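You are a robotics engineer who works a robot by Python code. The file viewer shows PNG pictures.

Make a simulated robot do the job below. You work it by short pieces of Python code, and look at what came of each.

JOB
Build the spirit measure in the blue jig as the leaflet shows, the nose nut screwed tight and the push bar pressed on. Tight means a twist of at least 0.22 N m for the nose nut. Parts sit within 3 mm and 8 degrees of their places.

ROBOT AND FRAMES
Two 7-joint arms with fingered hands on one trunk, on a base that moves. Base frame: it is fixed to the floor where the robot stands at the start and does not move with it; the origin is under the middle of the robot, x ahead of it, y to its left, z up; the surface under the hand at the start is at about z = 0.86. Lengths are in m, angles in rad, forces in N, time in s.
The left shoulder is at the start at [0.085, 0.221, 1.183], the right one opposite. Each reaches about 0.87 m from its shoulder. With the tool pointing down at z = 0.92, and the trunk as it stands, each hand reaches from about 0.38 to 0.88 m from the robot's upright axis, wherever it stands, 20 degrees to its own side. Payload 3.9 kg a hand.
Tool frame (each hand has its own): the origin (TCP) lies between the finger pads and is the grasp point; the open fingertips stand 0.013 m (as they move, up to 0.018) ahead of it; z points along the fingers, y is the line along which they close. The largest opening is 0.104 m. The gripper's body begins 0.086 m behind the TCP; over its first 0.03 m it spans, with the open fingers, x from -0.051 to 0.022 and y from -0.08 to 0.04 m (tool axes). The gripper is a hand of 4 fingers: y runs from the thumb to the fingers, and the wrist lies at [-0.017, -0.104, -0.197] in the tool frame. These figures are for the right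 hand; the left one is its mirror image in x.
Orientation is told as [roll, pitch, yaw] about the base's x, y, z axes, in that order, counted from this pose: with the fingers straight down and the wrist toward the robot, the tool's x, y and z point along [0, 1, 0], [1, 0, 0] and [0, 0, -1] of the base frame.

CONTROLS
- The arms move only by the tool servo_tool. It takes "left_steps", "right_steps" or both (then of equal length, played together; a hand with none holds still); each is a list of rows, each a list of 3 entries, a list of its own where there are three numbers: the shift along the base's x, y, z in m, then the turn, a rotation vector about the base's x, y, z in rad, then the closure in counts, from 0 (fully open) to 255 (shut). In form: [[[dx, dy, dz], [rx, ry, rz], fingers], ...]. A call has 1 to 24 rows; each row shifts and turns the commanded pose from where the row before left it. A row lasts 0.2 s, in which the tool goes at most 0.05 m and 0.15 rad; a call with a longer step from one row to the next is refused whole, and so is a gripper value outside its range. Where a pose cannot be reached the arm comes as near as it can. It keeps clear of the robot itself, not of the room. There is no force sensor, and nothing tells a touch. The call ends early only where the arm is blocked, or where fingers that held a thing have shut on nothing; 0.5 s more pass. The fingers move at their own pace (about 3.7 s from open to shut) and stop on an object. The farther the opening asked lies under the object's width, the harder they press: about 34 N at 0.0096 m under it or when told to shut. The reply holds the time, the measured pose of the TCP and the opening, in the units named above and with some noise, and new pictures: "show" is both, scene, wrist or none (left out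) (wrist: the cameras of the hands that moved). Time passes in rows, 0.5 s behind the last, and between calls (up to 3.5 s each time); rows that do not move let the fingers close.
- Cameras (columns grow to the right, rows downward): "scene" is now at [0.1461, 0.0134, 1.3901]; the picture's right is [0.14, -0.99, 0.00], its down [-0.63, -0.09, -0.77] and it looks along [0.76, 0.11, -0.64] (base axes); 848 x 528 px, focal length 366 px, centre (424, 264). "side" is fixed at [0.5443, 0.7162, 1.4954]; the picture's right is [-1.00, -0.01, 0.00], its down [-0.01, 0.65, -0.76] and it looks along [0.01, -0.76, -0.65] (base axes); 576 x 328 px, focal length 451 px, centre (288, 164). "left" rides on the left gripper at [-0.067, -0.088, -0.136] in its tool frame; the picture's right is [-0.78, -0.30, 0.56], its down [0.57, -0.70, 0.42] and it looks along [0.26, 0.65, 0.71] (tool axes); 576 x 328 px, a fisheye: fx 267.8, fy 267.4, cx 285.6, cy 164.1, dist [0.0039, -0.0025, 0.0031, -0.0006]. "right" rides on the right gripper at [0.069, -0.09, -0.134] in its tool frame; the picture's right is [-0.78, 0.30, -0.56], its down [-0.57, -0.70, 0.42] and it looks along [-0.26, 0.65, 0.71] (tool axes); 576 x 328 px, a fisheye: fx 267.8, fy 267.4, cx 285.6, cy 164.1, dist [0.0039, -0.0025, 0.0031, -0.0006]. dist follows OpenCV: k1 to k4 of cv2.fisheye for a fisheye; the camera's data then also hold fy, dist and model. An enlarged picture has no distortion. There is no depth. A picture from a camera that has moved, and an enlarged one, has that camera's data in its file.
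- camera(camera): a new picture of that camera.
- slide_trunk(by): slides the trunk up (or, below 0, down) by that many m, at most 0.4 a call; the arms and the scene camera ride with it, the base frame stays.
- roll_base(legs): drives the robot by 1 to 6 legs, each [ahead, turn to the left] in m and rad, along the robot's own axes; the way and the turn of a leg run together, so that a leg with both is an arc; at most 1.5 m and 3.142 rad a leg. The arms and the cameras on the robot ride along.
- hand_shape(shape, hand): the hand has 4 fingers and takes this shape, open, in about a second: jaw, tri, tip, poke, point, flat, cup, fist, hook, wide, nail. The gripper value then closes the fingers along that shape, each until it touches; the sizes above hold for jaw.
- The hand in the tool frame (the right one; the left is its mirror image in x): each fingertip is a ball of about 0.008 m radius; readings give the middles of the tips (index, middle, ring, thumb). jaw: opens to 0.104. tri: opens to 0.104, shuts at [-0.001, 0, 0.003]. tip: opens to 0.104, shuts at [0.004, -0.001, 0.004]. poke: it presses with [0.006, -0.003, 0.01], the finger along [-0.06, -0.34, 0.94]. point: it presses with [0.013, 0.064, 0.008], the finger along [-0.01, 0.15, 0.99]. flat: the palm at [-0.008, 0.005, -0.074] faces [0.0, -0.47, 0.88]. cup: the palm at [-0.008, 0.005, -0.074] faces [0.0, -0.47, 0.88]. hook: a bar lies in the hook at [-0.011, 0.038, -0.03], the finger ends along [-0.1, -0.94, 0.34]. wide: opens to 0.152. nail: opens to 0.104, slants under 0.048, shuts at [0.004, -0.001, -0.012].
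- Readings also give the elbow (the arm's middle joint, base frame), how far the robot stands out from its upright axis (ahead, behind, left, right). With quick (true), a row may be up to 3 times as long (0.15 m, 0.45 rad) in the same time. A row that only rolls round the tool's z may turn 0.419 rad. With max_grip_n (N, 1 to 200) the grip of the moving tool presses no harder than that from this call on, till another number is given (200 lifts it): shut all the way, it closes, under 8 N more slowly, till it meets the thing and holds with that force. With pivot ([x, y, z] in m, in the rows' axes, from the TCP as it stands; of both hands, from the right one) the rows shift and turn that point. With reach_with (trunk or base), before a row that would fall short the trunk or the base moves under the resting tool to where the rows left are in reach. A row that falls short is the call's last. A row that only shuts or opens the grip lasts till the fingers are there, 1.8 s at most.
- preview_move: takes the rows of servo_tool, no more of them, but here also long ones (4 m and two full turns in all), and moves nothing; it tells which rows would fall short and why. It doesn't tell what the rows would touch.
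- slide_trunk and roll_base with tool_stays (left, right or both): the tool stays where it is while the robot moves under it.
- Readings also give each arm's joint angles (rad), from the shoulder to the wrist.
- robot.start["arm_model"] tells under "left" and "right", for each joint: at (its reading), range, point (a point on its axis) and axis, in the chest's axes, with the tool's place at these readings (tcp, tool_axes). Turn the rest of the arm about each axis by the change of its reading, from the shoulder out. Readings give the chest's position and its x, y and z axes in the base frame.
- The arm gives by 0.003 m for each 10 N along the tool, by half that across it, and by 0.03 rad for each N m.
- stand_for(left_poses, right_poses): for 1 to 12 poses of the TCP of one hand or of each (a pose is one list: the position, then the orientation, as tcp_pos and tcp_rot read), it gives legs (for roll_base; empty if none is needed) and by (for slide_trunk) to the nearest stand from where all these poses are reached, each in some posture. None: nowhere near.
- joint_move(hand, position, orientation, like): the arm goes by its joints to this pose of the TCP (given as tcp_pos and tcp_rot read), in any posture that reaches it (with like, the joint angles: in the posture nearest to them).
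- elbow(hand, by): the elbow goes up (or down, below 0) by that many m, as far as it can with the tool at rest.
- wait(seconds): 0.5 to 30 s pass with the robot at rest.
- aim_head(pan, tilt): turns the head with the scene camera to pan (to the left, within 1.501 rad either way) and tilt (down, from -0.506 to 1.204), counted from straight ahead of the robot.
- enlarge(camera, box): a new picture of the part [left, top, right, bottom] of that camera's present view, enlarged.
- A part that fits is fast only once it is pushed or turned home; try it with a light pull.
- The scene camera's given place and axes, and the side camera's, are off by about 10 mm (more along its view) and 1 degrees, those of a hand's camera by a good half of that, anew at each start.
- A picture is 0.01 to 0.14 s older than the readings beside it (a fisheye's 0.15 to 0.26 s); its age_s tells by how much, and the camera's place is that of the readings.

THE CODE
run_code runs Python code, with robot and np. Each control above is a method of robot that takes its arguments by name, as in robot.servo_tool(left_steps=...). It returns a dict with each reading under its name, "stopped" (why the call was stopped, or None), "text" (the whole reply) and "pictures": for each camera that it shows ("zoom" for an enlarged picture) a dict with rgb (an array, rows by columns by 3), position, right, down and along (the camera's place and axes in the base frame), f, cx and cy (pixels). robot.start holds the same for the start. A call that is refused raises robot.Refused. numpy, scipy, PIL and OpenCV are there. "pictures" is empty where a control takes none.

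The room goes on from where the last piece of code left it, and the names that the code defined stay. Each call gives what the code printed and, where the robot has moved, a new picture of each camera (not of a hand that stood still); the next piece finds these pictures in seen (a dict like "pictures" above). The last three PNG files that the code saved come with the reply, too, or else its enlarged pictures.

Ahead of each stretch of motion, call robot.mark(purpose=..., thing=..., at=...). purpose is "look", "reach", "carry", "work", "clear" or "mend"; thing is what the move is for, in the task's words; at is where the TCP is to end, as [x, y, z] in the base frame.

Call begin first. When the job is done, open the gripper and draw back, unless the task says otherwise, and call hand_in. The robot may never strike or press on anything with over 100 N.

Request:
begin()

```text
The code runs in /workdir/runs/start0.
time: 0.0
left_tcp_pos: [0.5321, 0.3151, 1.213]
left_tcp_rot: [0.0, 0.0, 0.001]
left_grip_width: 0.1034
left_shape: jaw
left_fingertips: [[-0.0118, 0.0592, 0.0027], [0.0108, 0.0602, 0.0047], [0.0349, 0.0599, 0.0001], [-0.0001, -0.0597, 0.0004]]
left_joint angles: [0.791, 1.415, -0.099, 2.068, 1.393, -1.691, 0.724]
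left_elbow: [0.1953, 0.4901, 1.1934]
right_tcp_pos: [0.6282, -0.0597, 1.1046]
right_tcp_rot: [0.0, 0.0, 0.001]
right_grip_width: 0.1039
right_shape: jaw
right_fingertips: [[0.012, 0.0583, 0.0025], [-0.0111, 0.0599, 0.0032], [-0.0354, 0.0583, 0.0006], [-0.0003, -0.0596, 0.0018]]
right_joint angles: [1.463, 0.906, -0.969, 1.515, -2.007, 1.459, -2.262]
right_elbow: [0.3446, -0.3586, 1.2255]
trunk travel left (down, up): [-0.63, 0.31]
robot x, y, heading: [0.001, -0.0026, -0.004]
stands out: [0.705, 0.235, 0.564, 0.433]
chest position: [-0.0005, 0.0001, 1.1765]
chest axes: [[1.0, 0.0, -0.0002], [0.0, 1.0, -0.0001], [0.0002, 0.0001, 1.0]]
head pan, tilt: [0.138, 0.693]
at 0 s; pictures: scene, right, left, side
```

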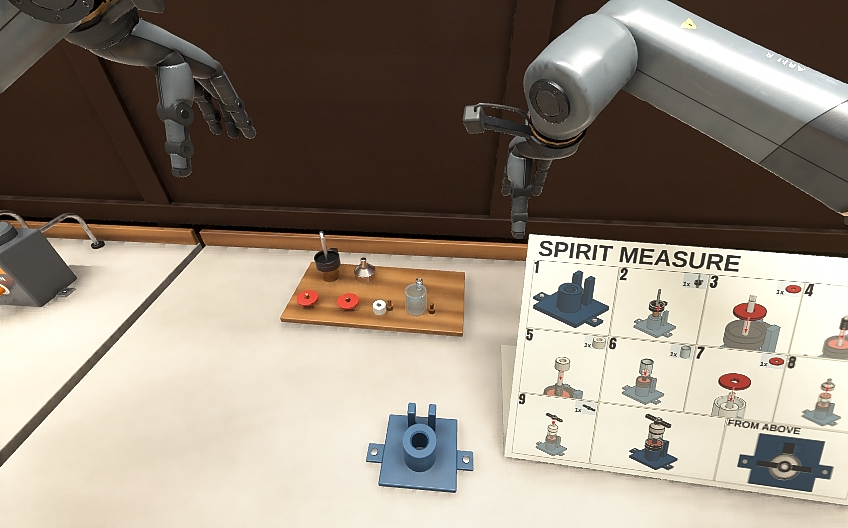

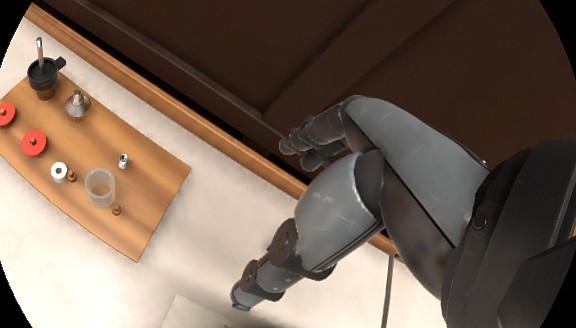

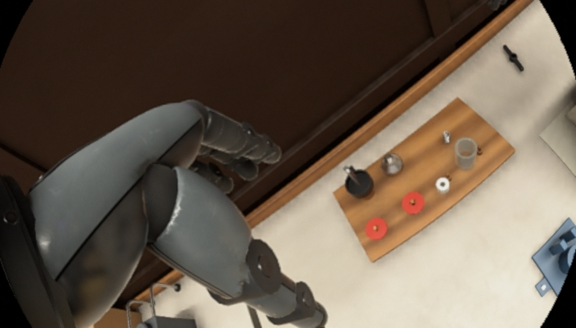

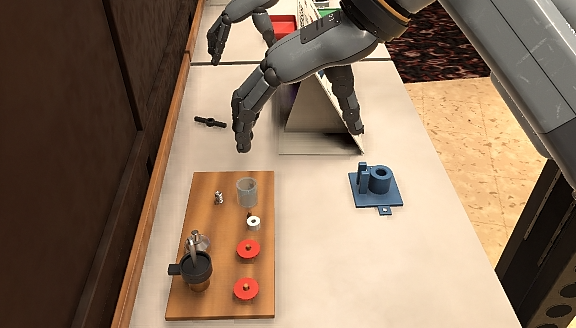

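```python
from PIL import Image
import cv2
def save(p,name):
    Image.fromarray(p['rgb']).save(name)
print(robot.start.keys())
print({k:v for k,v in robot.start['pictures']['scene'].items() if k!='rgb'})
r=robot.enlarge(camera='scene',box=[510,235,710,375]);save(r['pictures']['zoom'],'a.png')
print(r['pictures']['zoom']['rgb'].shape, {k:v for k,v in r['pictures']['zoom'].items() if k!='rgb'})
r=robot.enlarge(camera='scene',box=[680,260,848,420]);save(r['pictures']['zoom'],'b.png')
r=robot.enlarge(camera='scene',box=[270,220,470,345]);save(r['pictures']['zoom'],'c.png')
```

```text
dict_keys(['stopped', 'text', 'time', 'left_tcp_pos', 'left_tcp_rot', 'left_grip_width', 'left_shape', 'left_fingertips', 'left_joint angles', 'left_elbow', 'right_tcp_pos', 'right_tcp_rot', 'right_grip_width', 'right_shape', 'right_fingertips', 'right_joint angles', 'right_elbow', 'trunk travel left (down, up)', 'robot x, y, heading', 'stands out', 'chest position', 'chest axes', 'head pan, tilt', 'pictures', 'arm_model'])
{'position': array([0.1461, 0.0134, 1.3901]), 'right': array([ 1.369e-01, -9.906e-01,  1.000e-04]), 'down': array([-0.6331, -0.0875, -0.7691]), 'along': array([ 0.7619,  0.1053, -0.6391]), 'f': 366.2, 'cx': 424.0, 'cy': 264.0, 'age_s': 0.021}
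(528, 848, 3) {'position': array([0.1461, 0.0134, 1.3901]), 'right': array([ 1.369e-01, -9.906e-01,  1.000e-04]), 'down': array([-0.6331, -0.0875, -0.7691]), 'along': array([ 0.7619,  0.1053, -0.6391]), 'f': 1381.0, 'cx': -277.5, 'cy': 109.4, 'age_s': 0.021}
at 0 s; pictures: a.png, b.png, c.png
```

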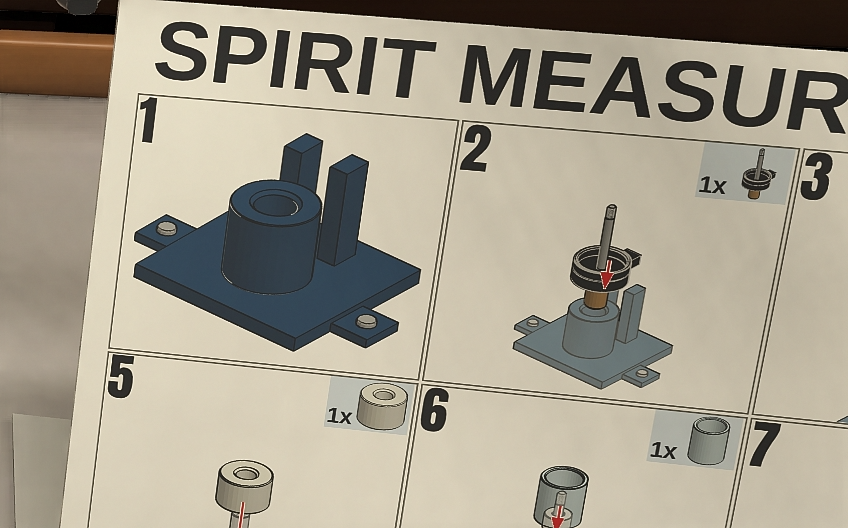

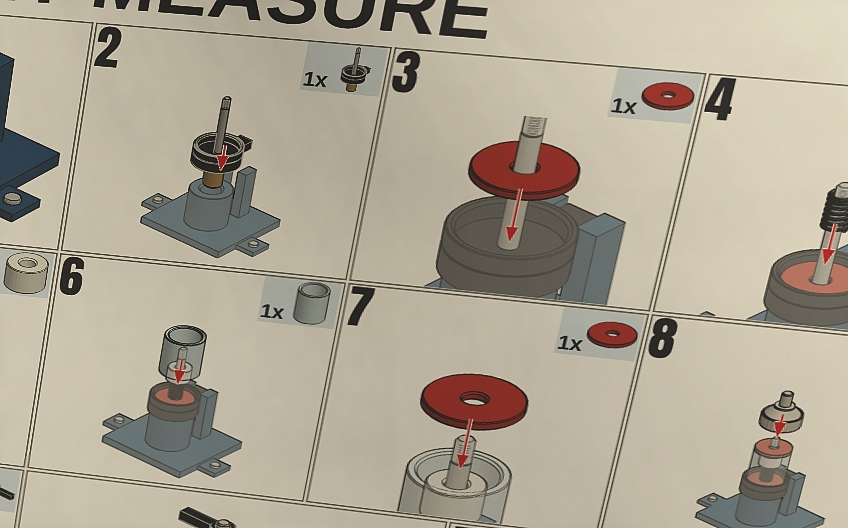

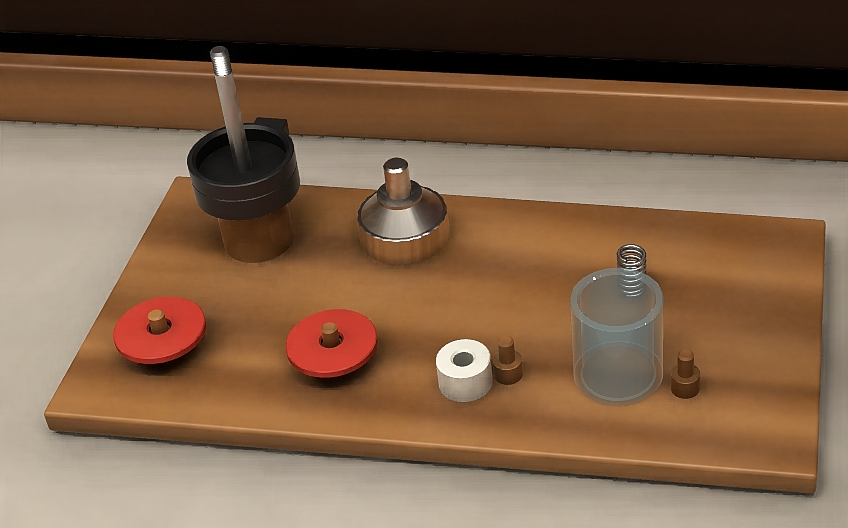

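```python
import pickle
P={}
def Z(cam,box,name=None,key=None):
    r=robot.enlarge(camera=cam,box=[int(b) for b in box]);p=r['pictures']['zoom']
    if name: save(p,name)
    if key: P[key]=p
    return p
Z('scene',[350,390,490,500],'a.png','s0_jig')
Z('scene',[285,225,395,320],None,'s0_A')
Z('scene',[355,260,455,325],None,'s0_B')
Z('side',[160,165,300,328],'b.png','d0_all')
Z('side',[335,150,425,220],'c.png','d0_jig')
for k in ['scene','side','left','right']: P['0_'+k]=robot.start['pictures'][k]
print(robot.start['arm_model'])
```

```text
{'left': {'at': [0.78994, 1.41616, -0.09913, 2.06891, 1.39312, -1.69122, 0.72379], 'range': [[-1.15192, 2.96706], [-0.40143, 2.56563], [-2.56563, 2.56563], [0.03491, 2.51327], [-2.86234, 2.86234], [-2.00713, 2.00713], [-3.00197, 3.00197]], 'point': [[0.0698, 0.1534, 0.0001], [0.0844, 0.2212, 0.0059], [0.1114, 0.3035, 0.0033], [0.1973, 0.4889, 0.0153], [0.2732, 0.4387, 0.0824], [0.4267, 0.3325, 0.233], [0.4598, 0.3325, 0.189]], 'axis': [[0.0001, -0.9553, -0.2956], [0.7038, -0.21, 0.6787], [-0.3119, -0.9497, 0.0296], [0.5655, -0.2106, -0.7974], [-0.5217, 0.6574, -0.5437], [-0.5287, -0.7493, -0.3987], [-0.602, -0.0001, 0.7985]], 'slides': [False, False, False, False, False, False, False], 'tcp': [0.5312, 0.3157, 0.0364], 'tool_axes': [[-0.0001, 1.0, 0.0001], [1.0, 0.0001, 0.0003], [0.0003, 0.0001, -1.0]]}, 'right': {'at': [1.46259, 0.90565, -0.96936, 1.51529, -2.00661, 1.45979, -2.26177], 'range': [[-1.15192, 2.96706], [-0.40143, 2.56563], [-2.56563, 2.56563], [0.03491, 2.51327], [-2.86234, 2.86234], [-2.00713, 2.00713], [-3.00197, 3.00197]], 'point': [[0.0698, -0.1536, 0.0001], [0.0902, -0.2177, 0.0176], [0.1611, -0.2672, 0.0248], [0.3422, -0.3588, 0.0503], [0.4281, -0.2935, 0.0843], [0.5228, -0.0768, 0.1237], [0.5559, -0.0768, 0.0797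]], 'axis': [[-0.0001, -0.9554, 0.2954], [-0.1078, -0.2937, -0.9498], [0.8173, -0.5702, 0.0835], [-0.2314, -0.1919, 0.9537], [0.5723, 0.7659, 0.293], [-0.6155, 0.6373, -0.4637], [0.6019, 0.0004, -0.7985]], 'slides': [False, False, False, False, False, False, False], 'tcp': [0.6273, -0.0599, -0.0729], 'tool_axes': [[-0.0002, 1.0, 0.0003], [1.0, 0.0002, 0.0002], [0.0002, 0.0003, -1.0]]}}
at 0 s; pictures: a.png, b.png, c.png
```

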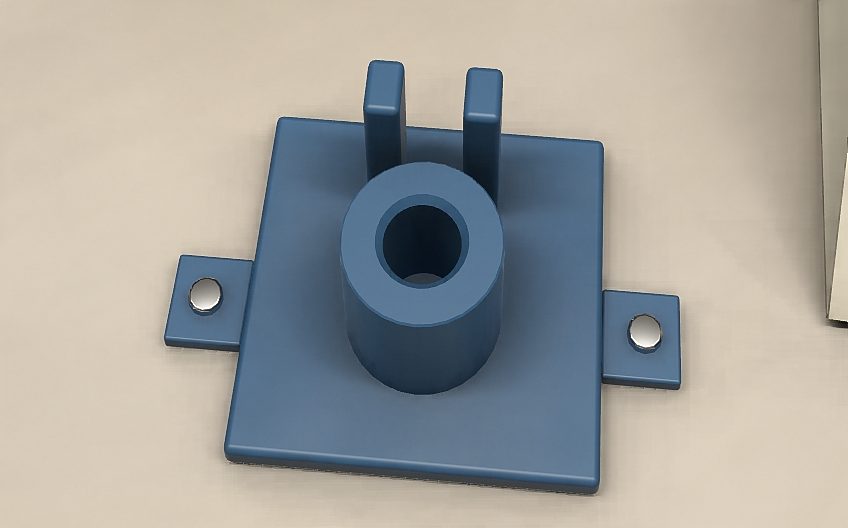

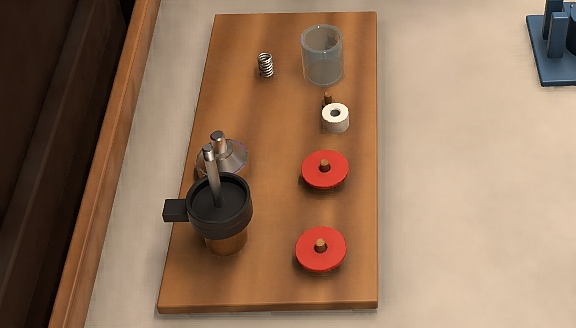

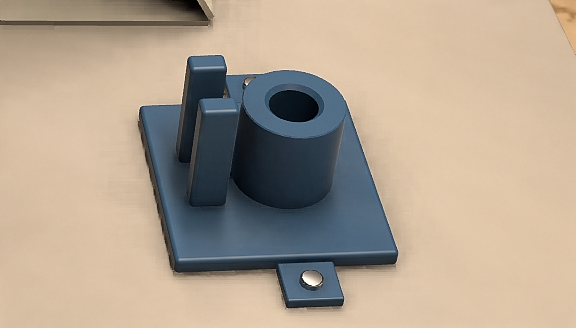

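```python
robot.mark(purpose='look',thing='leaflet',at=[0.6282,-0.0597,1.1046])
r=robot.aim_head(pan=-0.22,tilt=0.78)
print(r['text'])
P['1_scene']=r['pictures']['scene']
```

```text
time: 1.2
left_tcp_pos: [0.532, 0.3151, 1.213]
left_tcp_rot: [0.0, 0.0, 0.001]
left_grip_width: 0.1034
left_shape: jaw
left_fingertips: [[-0.0118, 0.0592, 0.0027], [0.0108, 0.0602, 0.0047], [0.0349, 0.0599, 0.0001], [-0.0001, -0.0597, 0.0004]]
left_joint angles: [0.791, 1.415, -0.099, 2.068, 1.393, -1.691, 0.724]
left_elbow: [0.1953, 0.4901, 1.1934]
right_tcp_pos: [0.6282, -0.0597, 1.1046]
right_tcp_rot: [0.0, 0.0, 0.001]
right_grip_width: 0.1039
right_shape: jaw
right_fingertips: [[0.012, 0.0583, 0.0025], [-0.0111, 0.0599, 0.0032], [-0.0354, 0.0583, 0.0006], [-0.0003, -0.0596, 0.0018]]
right_joint angles: [1.463, 0.906, -0.969, 1.515, -2.007, 1.459, -2.262]
right_elbow: [0.3446, -0.3586, 1.2255]
trunk travel left (down, up): [-0.63, 0.31]
robot x, y, heading: [0.001, -0.0026, -0.004]
stands out: [0.705, 0.235, 0.564, 0.433]
chest position: [-0.0005, 0.0001, 1.1765]
chest axes: [[1.0, 0.0, -0.0002], [0.0, 1.0, -0.0001], [0.0002, 0.0001, 1.0]]
head pan, tilt: [-0.22, 0.78]
at 1 s; pictures: scene, side
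```

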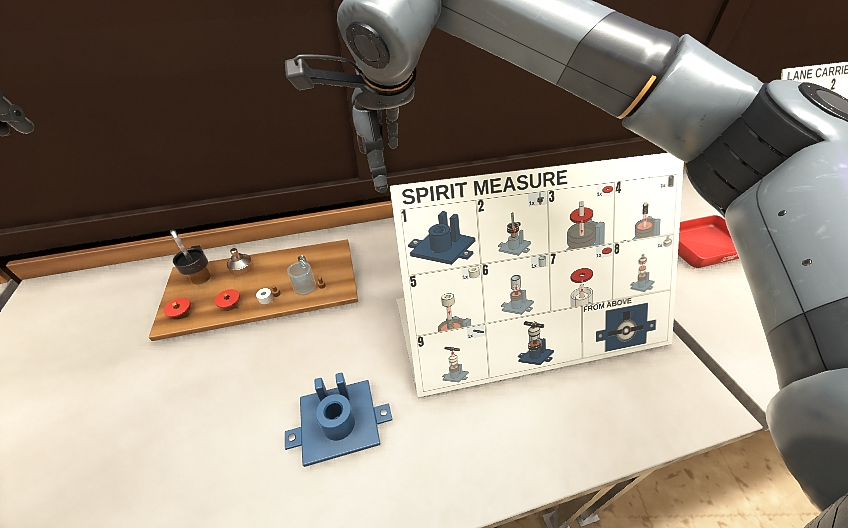

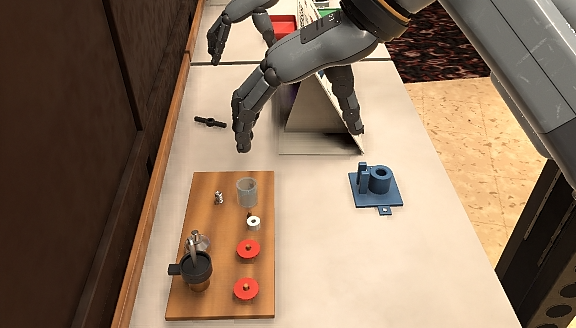

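```python
Z('scene',[540,165,690,260],'a.png')
Z('scene',[545,230,690,320],'b.png')
Z('scene',[485,290,680,385],'c.png')
```

```text
at 1 s; pictures: a.png, b.png, c.png
```

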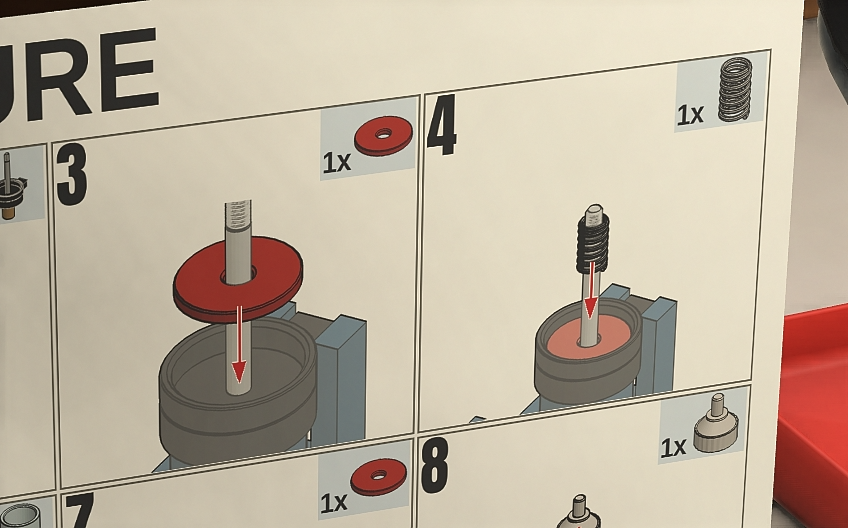

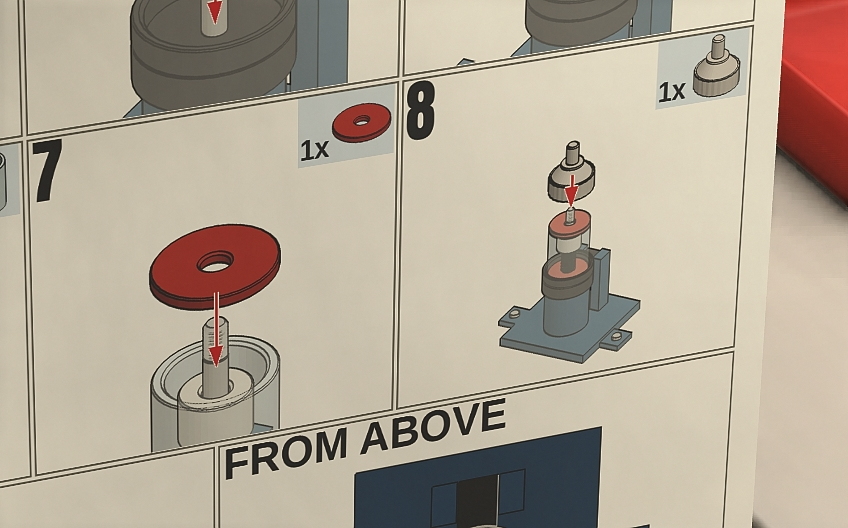

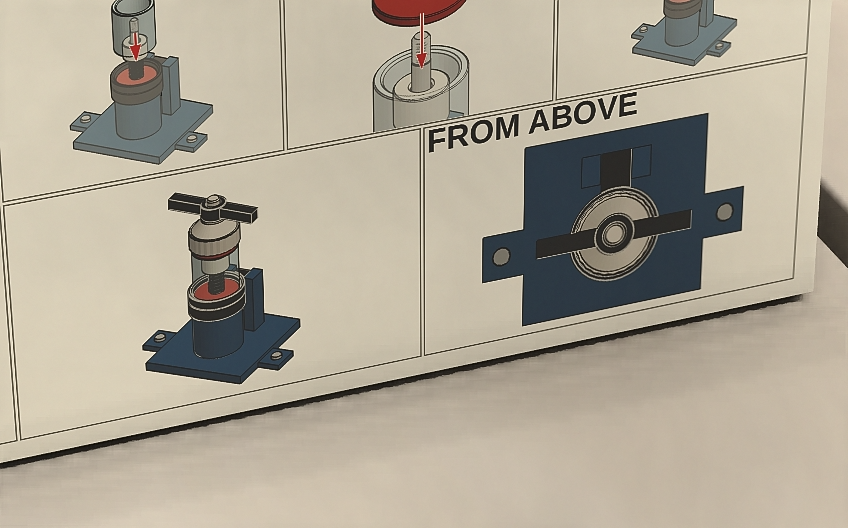

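```python
Z('scene',[405,255,555,340],'a.png')
Z('scene',[410,315,570,395],'b.png')
Z('scene',[465,190,565,260],'c.png')
```

```text
at 1 s; pictures: a.png, b.png, c.png
```

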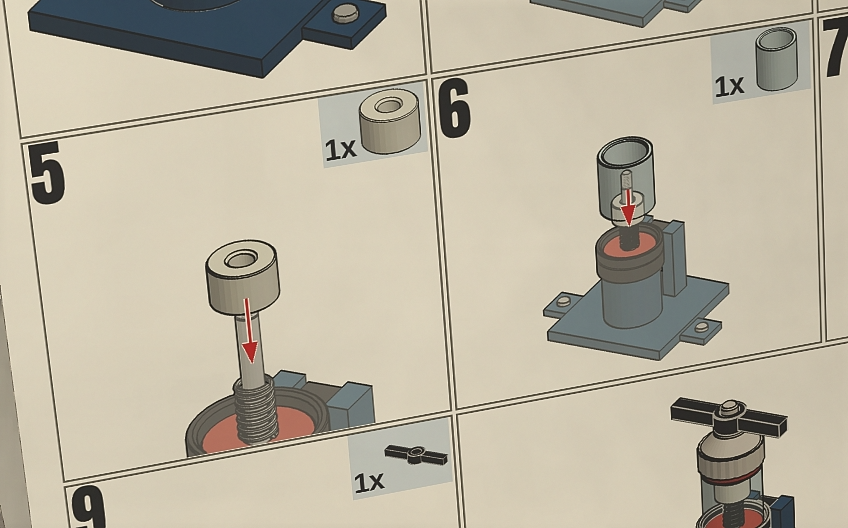

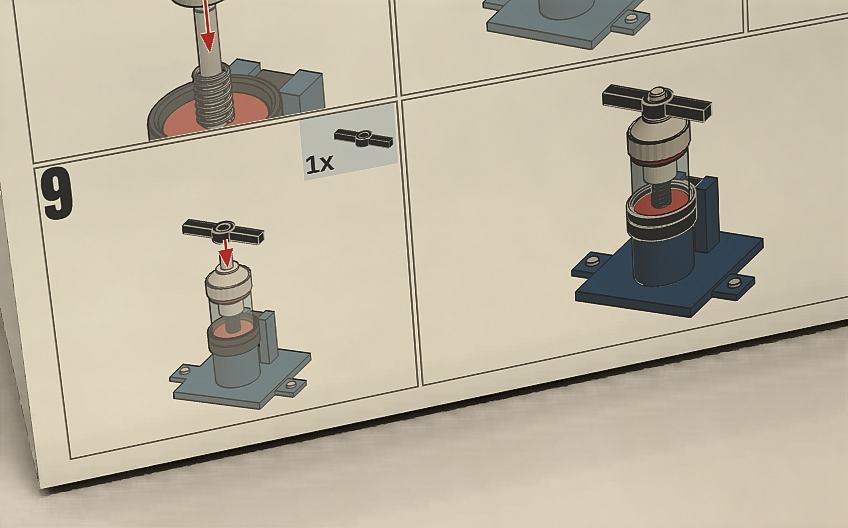

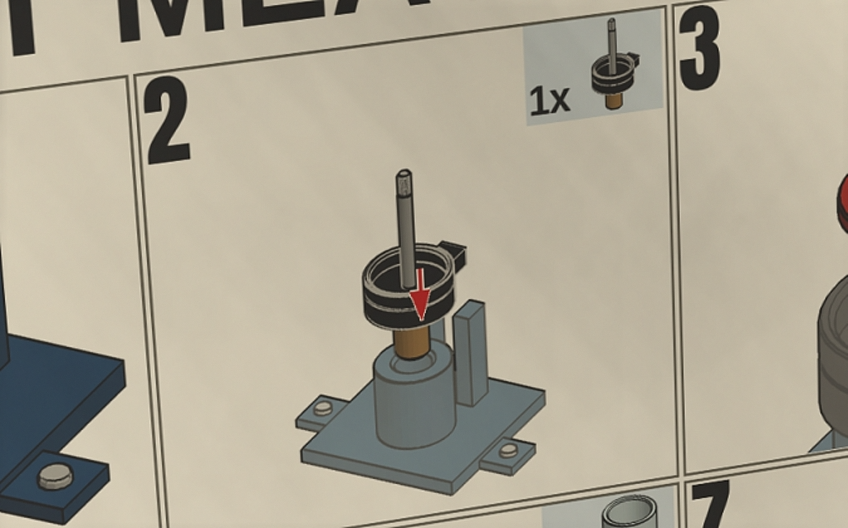

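```python
Z('scene',[145,222,286,310],'a.png','s1_A')
Z('scene',[215,235,356,323],'b.png','s1_B')
Z('scene',[268,368,409,456],'c.png','s1_jig')
Z('scene',[145,262,286,350],None,'s1_C')
```

```text
at 1 s; pictures: a.png, b.png, c.png
```

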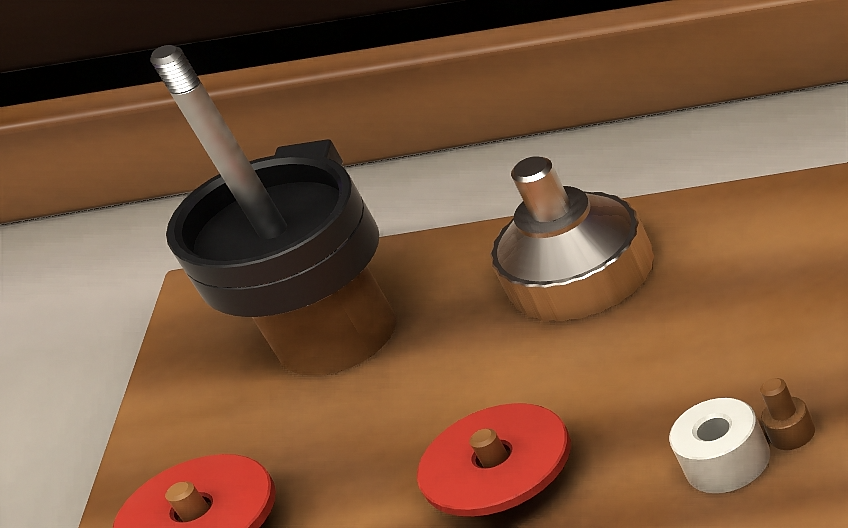

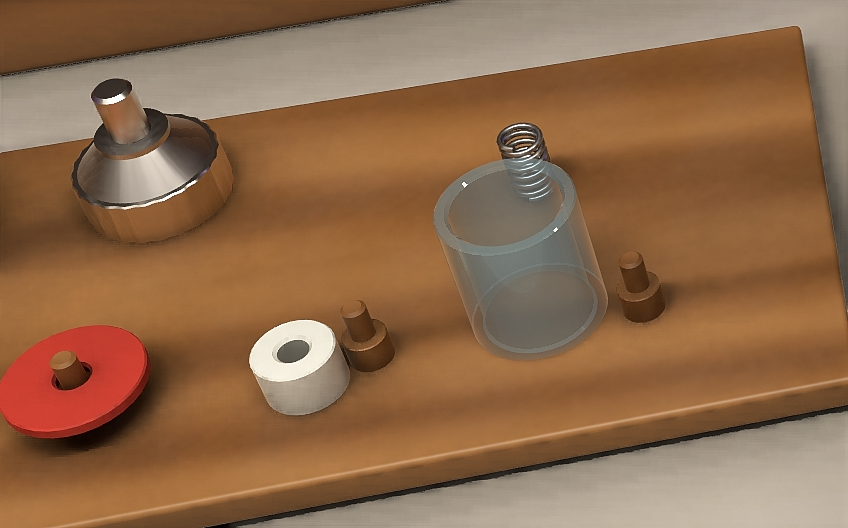

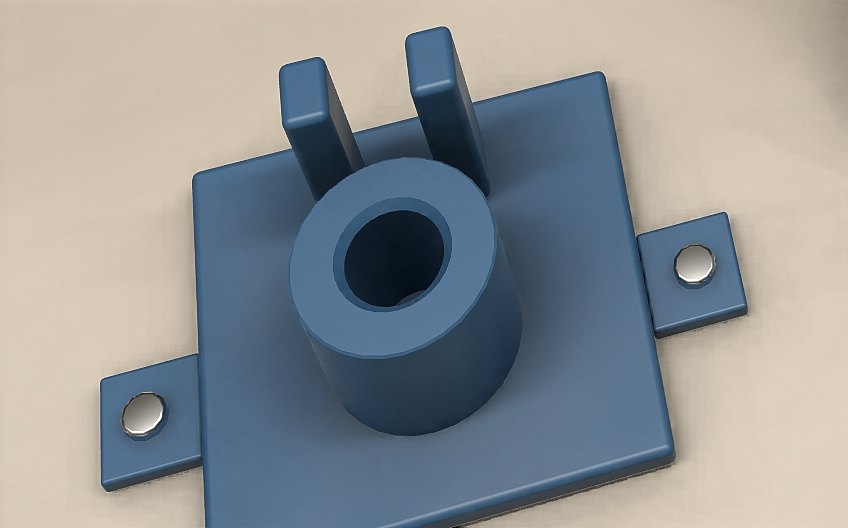

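```python
Z('side',[155,225,275,305],'a.png','d_A')
Z('side',[185,170,290,235],'b.png','d_B')
Z('side',[165,95,261,150],'c.png','d_bar')
```

```text
at 1 s; pictures: a.png, b.png, c.png
```

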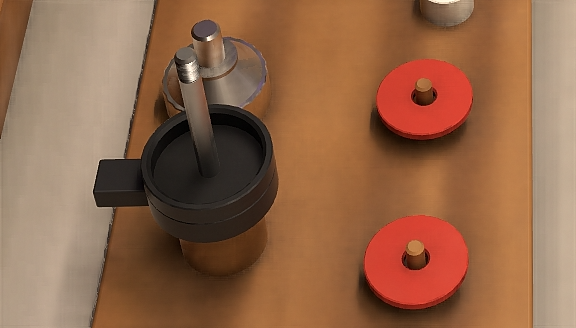

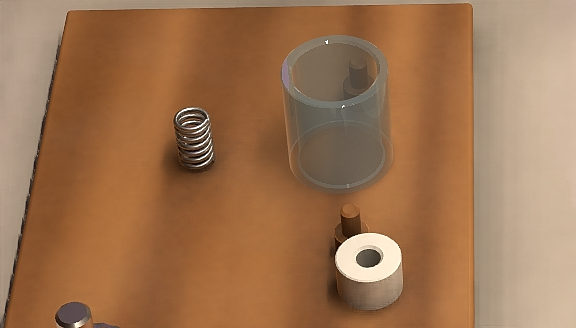

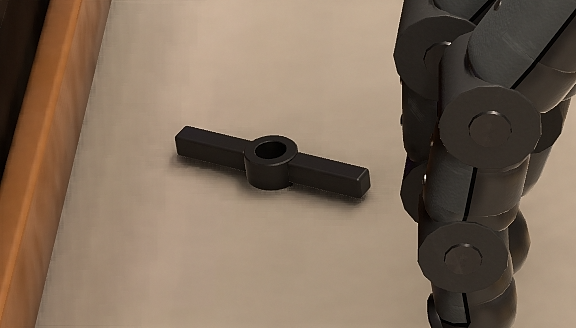

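```python
p=Z('right',[0,25,130,135],'a.png','r0_A')
print({k:v for k,v in p.items() if k!='rgb'})
Z('right',[10,120,160,225],'b.png','r0_B')
Z('left',[335,110,520,250],'c.png','l0_A')
Z('left',[470,30,566,85],None,'l0_bar')
print({k:v for k,v in P['0_right'].items() if k!='rgb'})
```

```text
{'position': array([0.537 , 0.0089, 1.2383]), 'right': array([ 0.2955, -0.7764,  0.5566]), 'down': array([-0.7011, -0.5721, -0.4256]), 'along': array([ 0.6489, -0.2645, -0.7135]), 'f': 285.0, 'cx': 610.9, 'cy': 610.9, 'age_s': 0.23}
{'position': array([0.537 , 0.0089, 1.2383]), 'right': array([ 0.2956, -0.7764,  0.5566]), 'down': array([-0.7011, -0.5721, -0.4256]), 'along': array([ 0.6489, -0.2644, -0.7135]), 'f': 267.8, 'cx': 285.6, 'cy': 164.1, 'fy': 267.4, 'dist': array([ 0.0039, -0.0025,  0.0031, -0.0006]), 'model': 'fisheye', 'age_s': 0.226}
at 1 s; pictures: a.png, b.png, c.png
```

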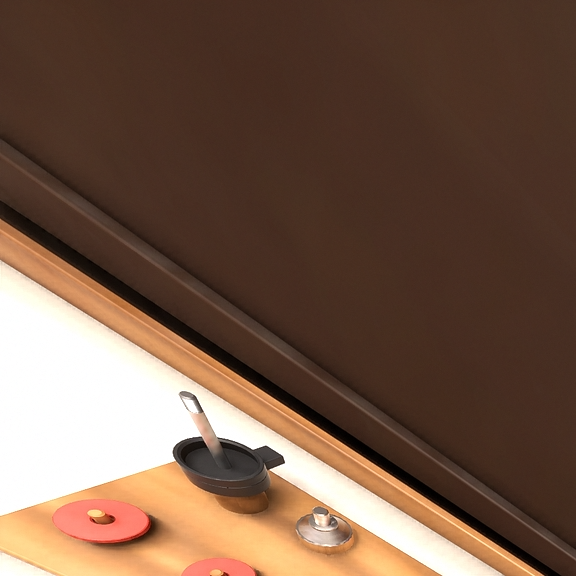

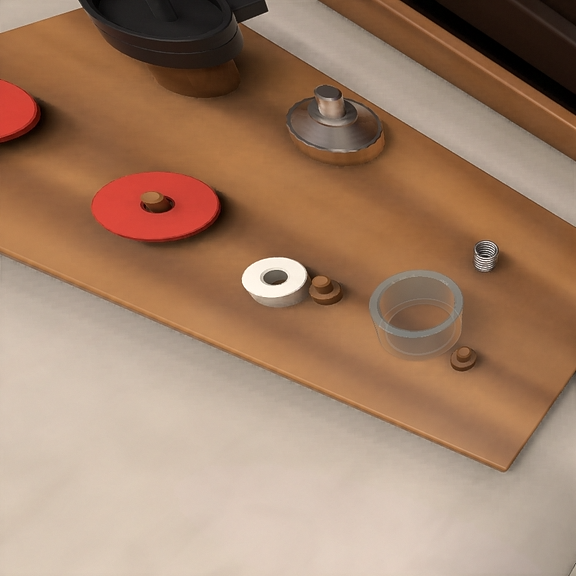

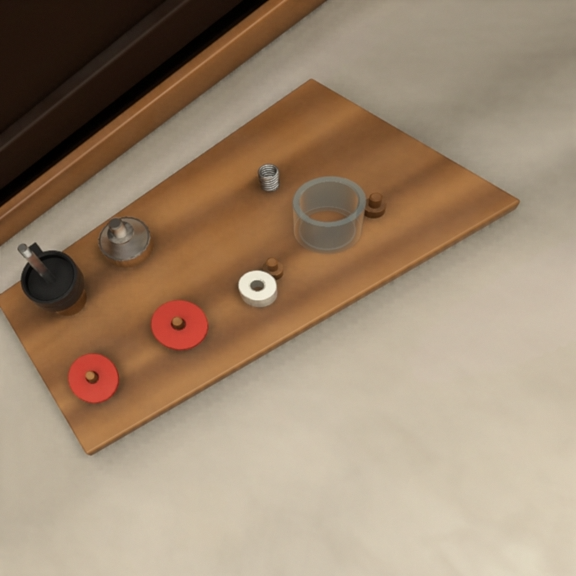

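```python
from scipy.spatial.transform import Rotation as Rot
from scipy.optimize import least_squares
np.set_printoptions(precision=4,suppress=True,linewidth=160)
def camof(key):
    if key in CAM: return CAM[key]
    for c in ['scene','side','left','right']:
        if key.endswith(c): return c
    return {'s':'scene','d':'side','l':'left','r':'right'}[key[0]]
CAM={}
COR={c:np.zeros(6) for c in ['scene','side','left','right']}
def pose(p,cor):
    R=np.array([p['right'],p['down'],p['along']]).T
    u,s,vt=np.linalg.svd(R);R=u@vt
    return np.array(p['position'])+R@cor[:3], R@Rot.from_rotvec(cor[3:]).as_matrix()
def projp(p,X,cor):
    t,R=pose(p,cor);c=(np.atleast_2d(X)-t)@R
    if p.get('model')=='fisheye':
        r=np.hypot(c[:,0],c[:,1]);th=np.arctan2(r,c[:,2]);k=p['dist']
        td=th*(1+k[0]*th**2+k[1]*th**4+k[2]*th**6+k[3]*th**8)
        o=np.c_[p['cx']+p['f']*td*c[:,0]/r,p['cy']+p['fy']*td*c[:,1]/r]
    else: o=np.c_[p['cx']+p['f']*c[:,0]/c[:,2],p['cy']+p['f']*c[:,1]/c[:,2]]
    return o if np.ndim(X)>1 else o[0]
def proj(key,X): return projp(P[key],X,COR[camof(key)])
def ray(key,uv):
    p=P[key];t,R=pose(p,COR[camof(key)])
    if p.get('model')=='fisheye':
        x=(uv[0]-p['cx'])/p['f'];y=(uv[1]-p['cy'])/p['fy'];td=np.hypot(x,y);th=td;k=p['dist']
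        for i in range(10): th=td/(1+k[0]*th**2+k[1]*th**4+k[2]*th**6+k[3]*th**8)
        d=np.array([np.sin(th)*x/td,np.sin(th)*y/td,np.cos(th)])
    else: d=np.array([(uv[0]-p['cx'])/p['f'],(uv[1]-p['cy'])/p['f'],1.])
    d=R@d;return t,d/np.linalg.norm(d)
def onz(key,uv,z):
    t,d=ray(key,uv);return t+d*(z-t[2])/d[2]
def tri(obs):
    A=np.zeros((3,3));b=np.zeros(3)
    for k,uv in obs.items():
        t,d=ray(k,uv);M=np.eye(3)-np.outer(d,d);A+=M;b+=M@t
    return np.linalg.solve(A,b)
OBS={
'rod':{'s1_A':(166,55),'d_A':(185,54),'r0_A':(186,395),'l0_A':(24,248)},
'nut':{'s1_A':(532,167),'s1_B':(112,89),'d_A':(205,28),'d_B':(73,312),'r0_B':(328,92),'l0_A':(116,224)},
'peg1':{'s1_A':(181,491),'d_A':(415,247),'r0_A':(96,513),'l0_A':(90,376)},
'peg2':{'s1_A':(484,437),'s1_B':(64,359),'d_A':(424,84),'r0_B':(152,197),'l0_A':(177,322)},
'white':{'s1_A':(713,427),'s1_B':(293,349),'d_B':(369,256),'r0_B':(275,276),'l0_A':(258,285)},
'peg3':{'s1_A':(774,385),'s1_B':(354,306),'d_B':(350,210),'r0_B':(321,281),'l0_A':(272,262)},
'peg4':{'s1_B':(631,258),'d_B':(358,64),'r0_B':(464,352),'l0_A':(376,197)},
'glass':{'s1_B':(505,207),'d_B':(335,71),'r0_B':(416,303),'l0_A':(329,200)},
'spring':{'s1_B':(520,136),'d_B':(191,118),'r0_B':(486,249),'l0_A':(268,171)},
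'jig':{'s1_jig':(392.5,254.5),'s0_jig':(422,241),'d0_jig':(294,103)},
'bolt1':{'s1_jig':(143,413),'s0_jig':(205,293),'d0_jig':(311,277)},
'post1':{'s1_jig':(304,90),'s0_jig':(384,85),'d0_jig':(217,104)},
'post2':{'s1_jig':(431,59),'s0_jig':(483.5,92),'d0_jig':(206,61)},
}
for n,o in OBS.items():
    X=tri(o);print(n,X,{k:np.round(proj(k,X)-uv,1).tolist() for k,uv in o.items()})
```

```text
rod [0.6917 0.2885 0.9849] {'s1_A': [1.8, 20.8], 'd_A': [-0.5, -1.3], 'r0_A': [-4.8, -5.0], 'l0_A': [-0.4, -5.7]}
nut [0.7057 0.2178 0.918 ] {'s1_A': [-1.8, 14.0], 's1_B': [-1.8, 14.0], 'd_A': [-1.0, -3.1], 'd_B': [-2.0, -3.8], 'r0_B': [-4.1, -3.3], 'l0_A': [-1.6, -7.1]}
peg1 [0.6135 0.307  0.893 ] {'s1_A': [1.3, 17.8], 'd_A': [0.5, 2.1], 'r0_A': [-11.6, -3.4], 'l0_A': [-0.1, -9.2]}
peg2 [0.6165 0.2267 0.8943] {'s1_A': [-0.6, 13.4], 's1_B': [-0.6, 13.4], 'd_A': [-0.5, -3.2], 'r0_B': [-11.5, -3.5], 'l0_A': [-2.3, -10.2]}
white [0.6116 0.1645 0.889 ] {'s1_A': [-1.0, 12.4], 's1_B': [-1.0, 12.4], 'd_B': [0.1, -6.0], 'r0_B': [-6.8, -0.3], 'l0_A': [-4.6, -9.2]}
peg3 [0.6194 0.1466 0.8942] {'s1_A': [-1.9, 13.1], 's1_B': [-1.9, 14.1], 'd_B': [0.2, -6.8], 'r0_B': [-4.9, -0.9], 'l0_A': [-4.3, -9.4]}
peg4 [0.6217 0.067  0.8919] {'s1_B': [-3.0, 18.4], 'd_B': [1.5, -5.7], 'r0_B': [-2.3, 2.0], 'l0_A': [-6.5, -7.2]}
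glass [0.6264 0.0979 0.9171] {'s1_B': [-1.7, 16.8], 'd_B': [2.5, -5.8], 'r0_B': [-1.4, 1.1], 'l0_A': [-6.1, -5.8]}
spring [0.6827 0.1003 0.8938] {'s1_B': [-3.3, 15.9], 'd_B': [1.0, -4.4], 'r0_B': [-1.2, 0.9], 'l0_A': [-3.5, -5.7]}
jig [0.3667 0.0506 0.905 ] {'s1_jig': [4.9, 7.7], 's0_jig': [-3.2, -6.6], 'd0_jig': [-0.5, -0.7]}
bolt1 [0.3624 0.1134 0.8642] {'s1_jig': [5.3, 4.6], 's0_jig': [-0.6, -8.3], 'd0_jig': [2.3, 1.2]}
post1 [0.4027 0.0666 0.9185] {'s1_jig': [3.5, 7.7], 's0_jig': [-2.3, -5.5], 'd0_jig': [-0.9, -0.9]}
post2 [0.4042 0.0384 0.9181] {'s1_jig': [3.2, 8.0], 's0_jig': [-3.2, -4.2], 'd0_jig': [-1.8, -1.7]}
at 1 s; pictures: none, as the robot has not moved
```

```python
save(P['s0_A'],'a.png');save(P['s0_B'],'b.png');save(P['l0_bar'],'c.png')
print({k:v for k,v in P['s1_A'].items() if k!='rgb'})
```

```text
{'position': array([ 0.1403, -0.02  ,  1.3819]), 'right': array([-0.2177, -0.976 ,  0.0001]), 'down': array([-0.6866,  0.1531, -0.7107]), 'along': array([ 0.6937, -0.1549, -0.7035]), 'f': 2197.0, 'cx': 1675.0, 'cy': 252.0, 'age_s': 0.024}
at 1 s; pictures: a.png, b.png, c.png
```

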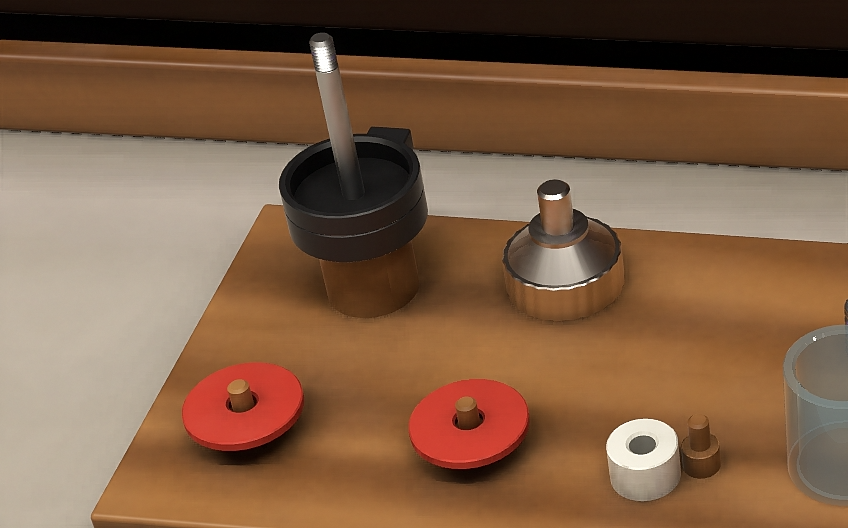

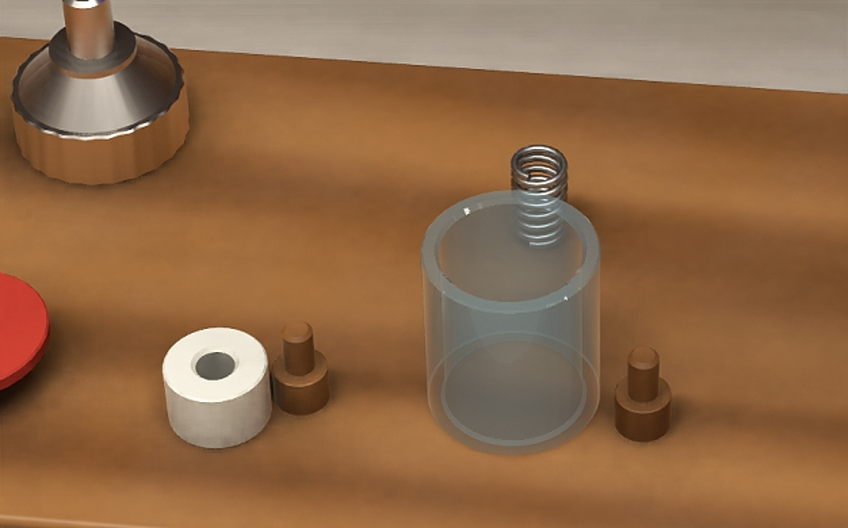

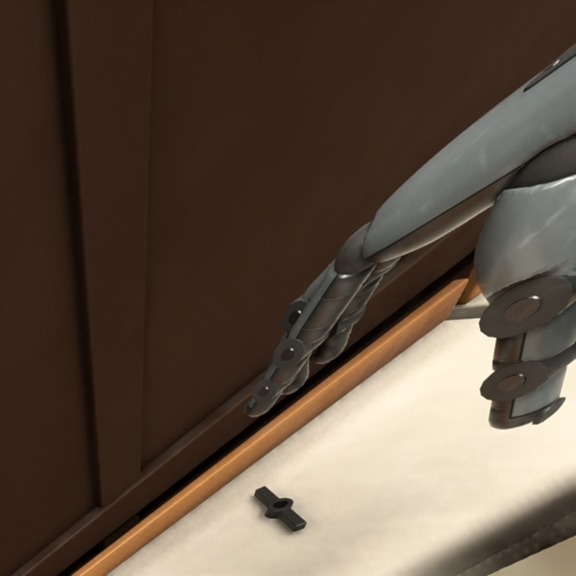

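```python
R0=np.array([[0,1,0],[1,0,0],[0,0,-1.]]).T
def Rtool(rot): return Rot.from_euler('xyz',rot).as_matrix()@R0
def tips(r,h):
    return np.array(r[h+'_tcp_pos'])+np.array(r[h+'_fingertips'])@Rtool(r[h+'_tcp_rot']).T
def overlay(key,pts=None,circles=(),name='a.png',lines=(),scale=1,balls=(),crop=None):
    im=P[key]['rgb'].copy()
    if scale!=1: im=cv2.resize(im,None,fx=scale,fy=scale,interpolation=cv2.INTER_CUBIC)
    def T(X): return ((proj(key,X))*scale-0.5)
    if pts is not None:
        for X in pts:
            u=T(X)
            if np.all(np.abs(u)<5000): cv2.drawMarker(im,tuple(np.round(u).astype(int).tolist()),(0,255,0),cv2.MARKER_CROSS,9,1)
    a=np.linspace(0,2*np.pi,72)
    for c,rad in circles:
        u=T(np.array(c)+rad*np.c_[np.cos(a),np.sin(a),0*a])
        cv2.polylines(im,[np.round(u*16).astype(np.int32)],True,(0,255,255),1,cv2.LINE_AA,4)
    for c,rad in balls:
        t,_=pose(P[key],COR[camof(key)]);d=np.array(c)-t;d/=np.linalg.norm(d)
        e1=np.cross(d,[0.1,0.2,1]);e1/=np.linalg.norm(e1);e2=np.cross(d,e1)
        u=T(np.array(c)+rad*(np.outer(np.cos(a),e1)+np.outer(np.sin(a),e2)))
        cv2.polylines(im,[np.round(u*16).astype(np.int32)],True,(0,255,0),1,cv2.LINE_AA,4)
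    for L in lines:
        L=np.array(L);u=T(np.concatenate([np.linspace(L[i],L[i+1],8) for i in range(len(L)-1)]))
        cv2.polylines(im,[np.round(u*16).astype(np.int32)],False,(255,255,0),1,cv2.LINE_AA,4)
    if crop is not None: im=im[int(crop[1]*scale):int(crop[3]*scale),int(crop[0]*scale):int(crop[2]*scale)]
    if name: Image.fromarray(im).save(name)
    return im
S=robot.start
Z('side',[195,80,315,160],None,'d_lh');Z('side',[185,0,305,70],None,'d_rh');Z('scene',[300,100,460,200],None,'s1_rh')
overlay('d_lh',balls=[(t,0.008) for t in tips(S,'left')],name='a.png',scale=1.5)
overlay('d_rh',balls=[(t,0.008) for t in tips(S,'right')],name='b.png',scale=1.5)
overlay('s1_rh',balls=[(t,0.008) for t in tips(S,'right')],name='c.png');
```

```text
at 1 s; pictures: a.png, b.png, c.png
```

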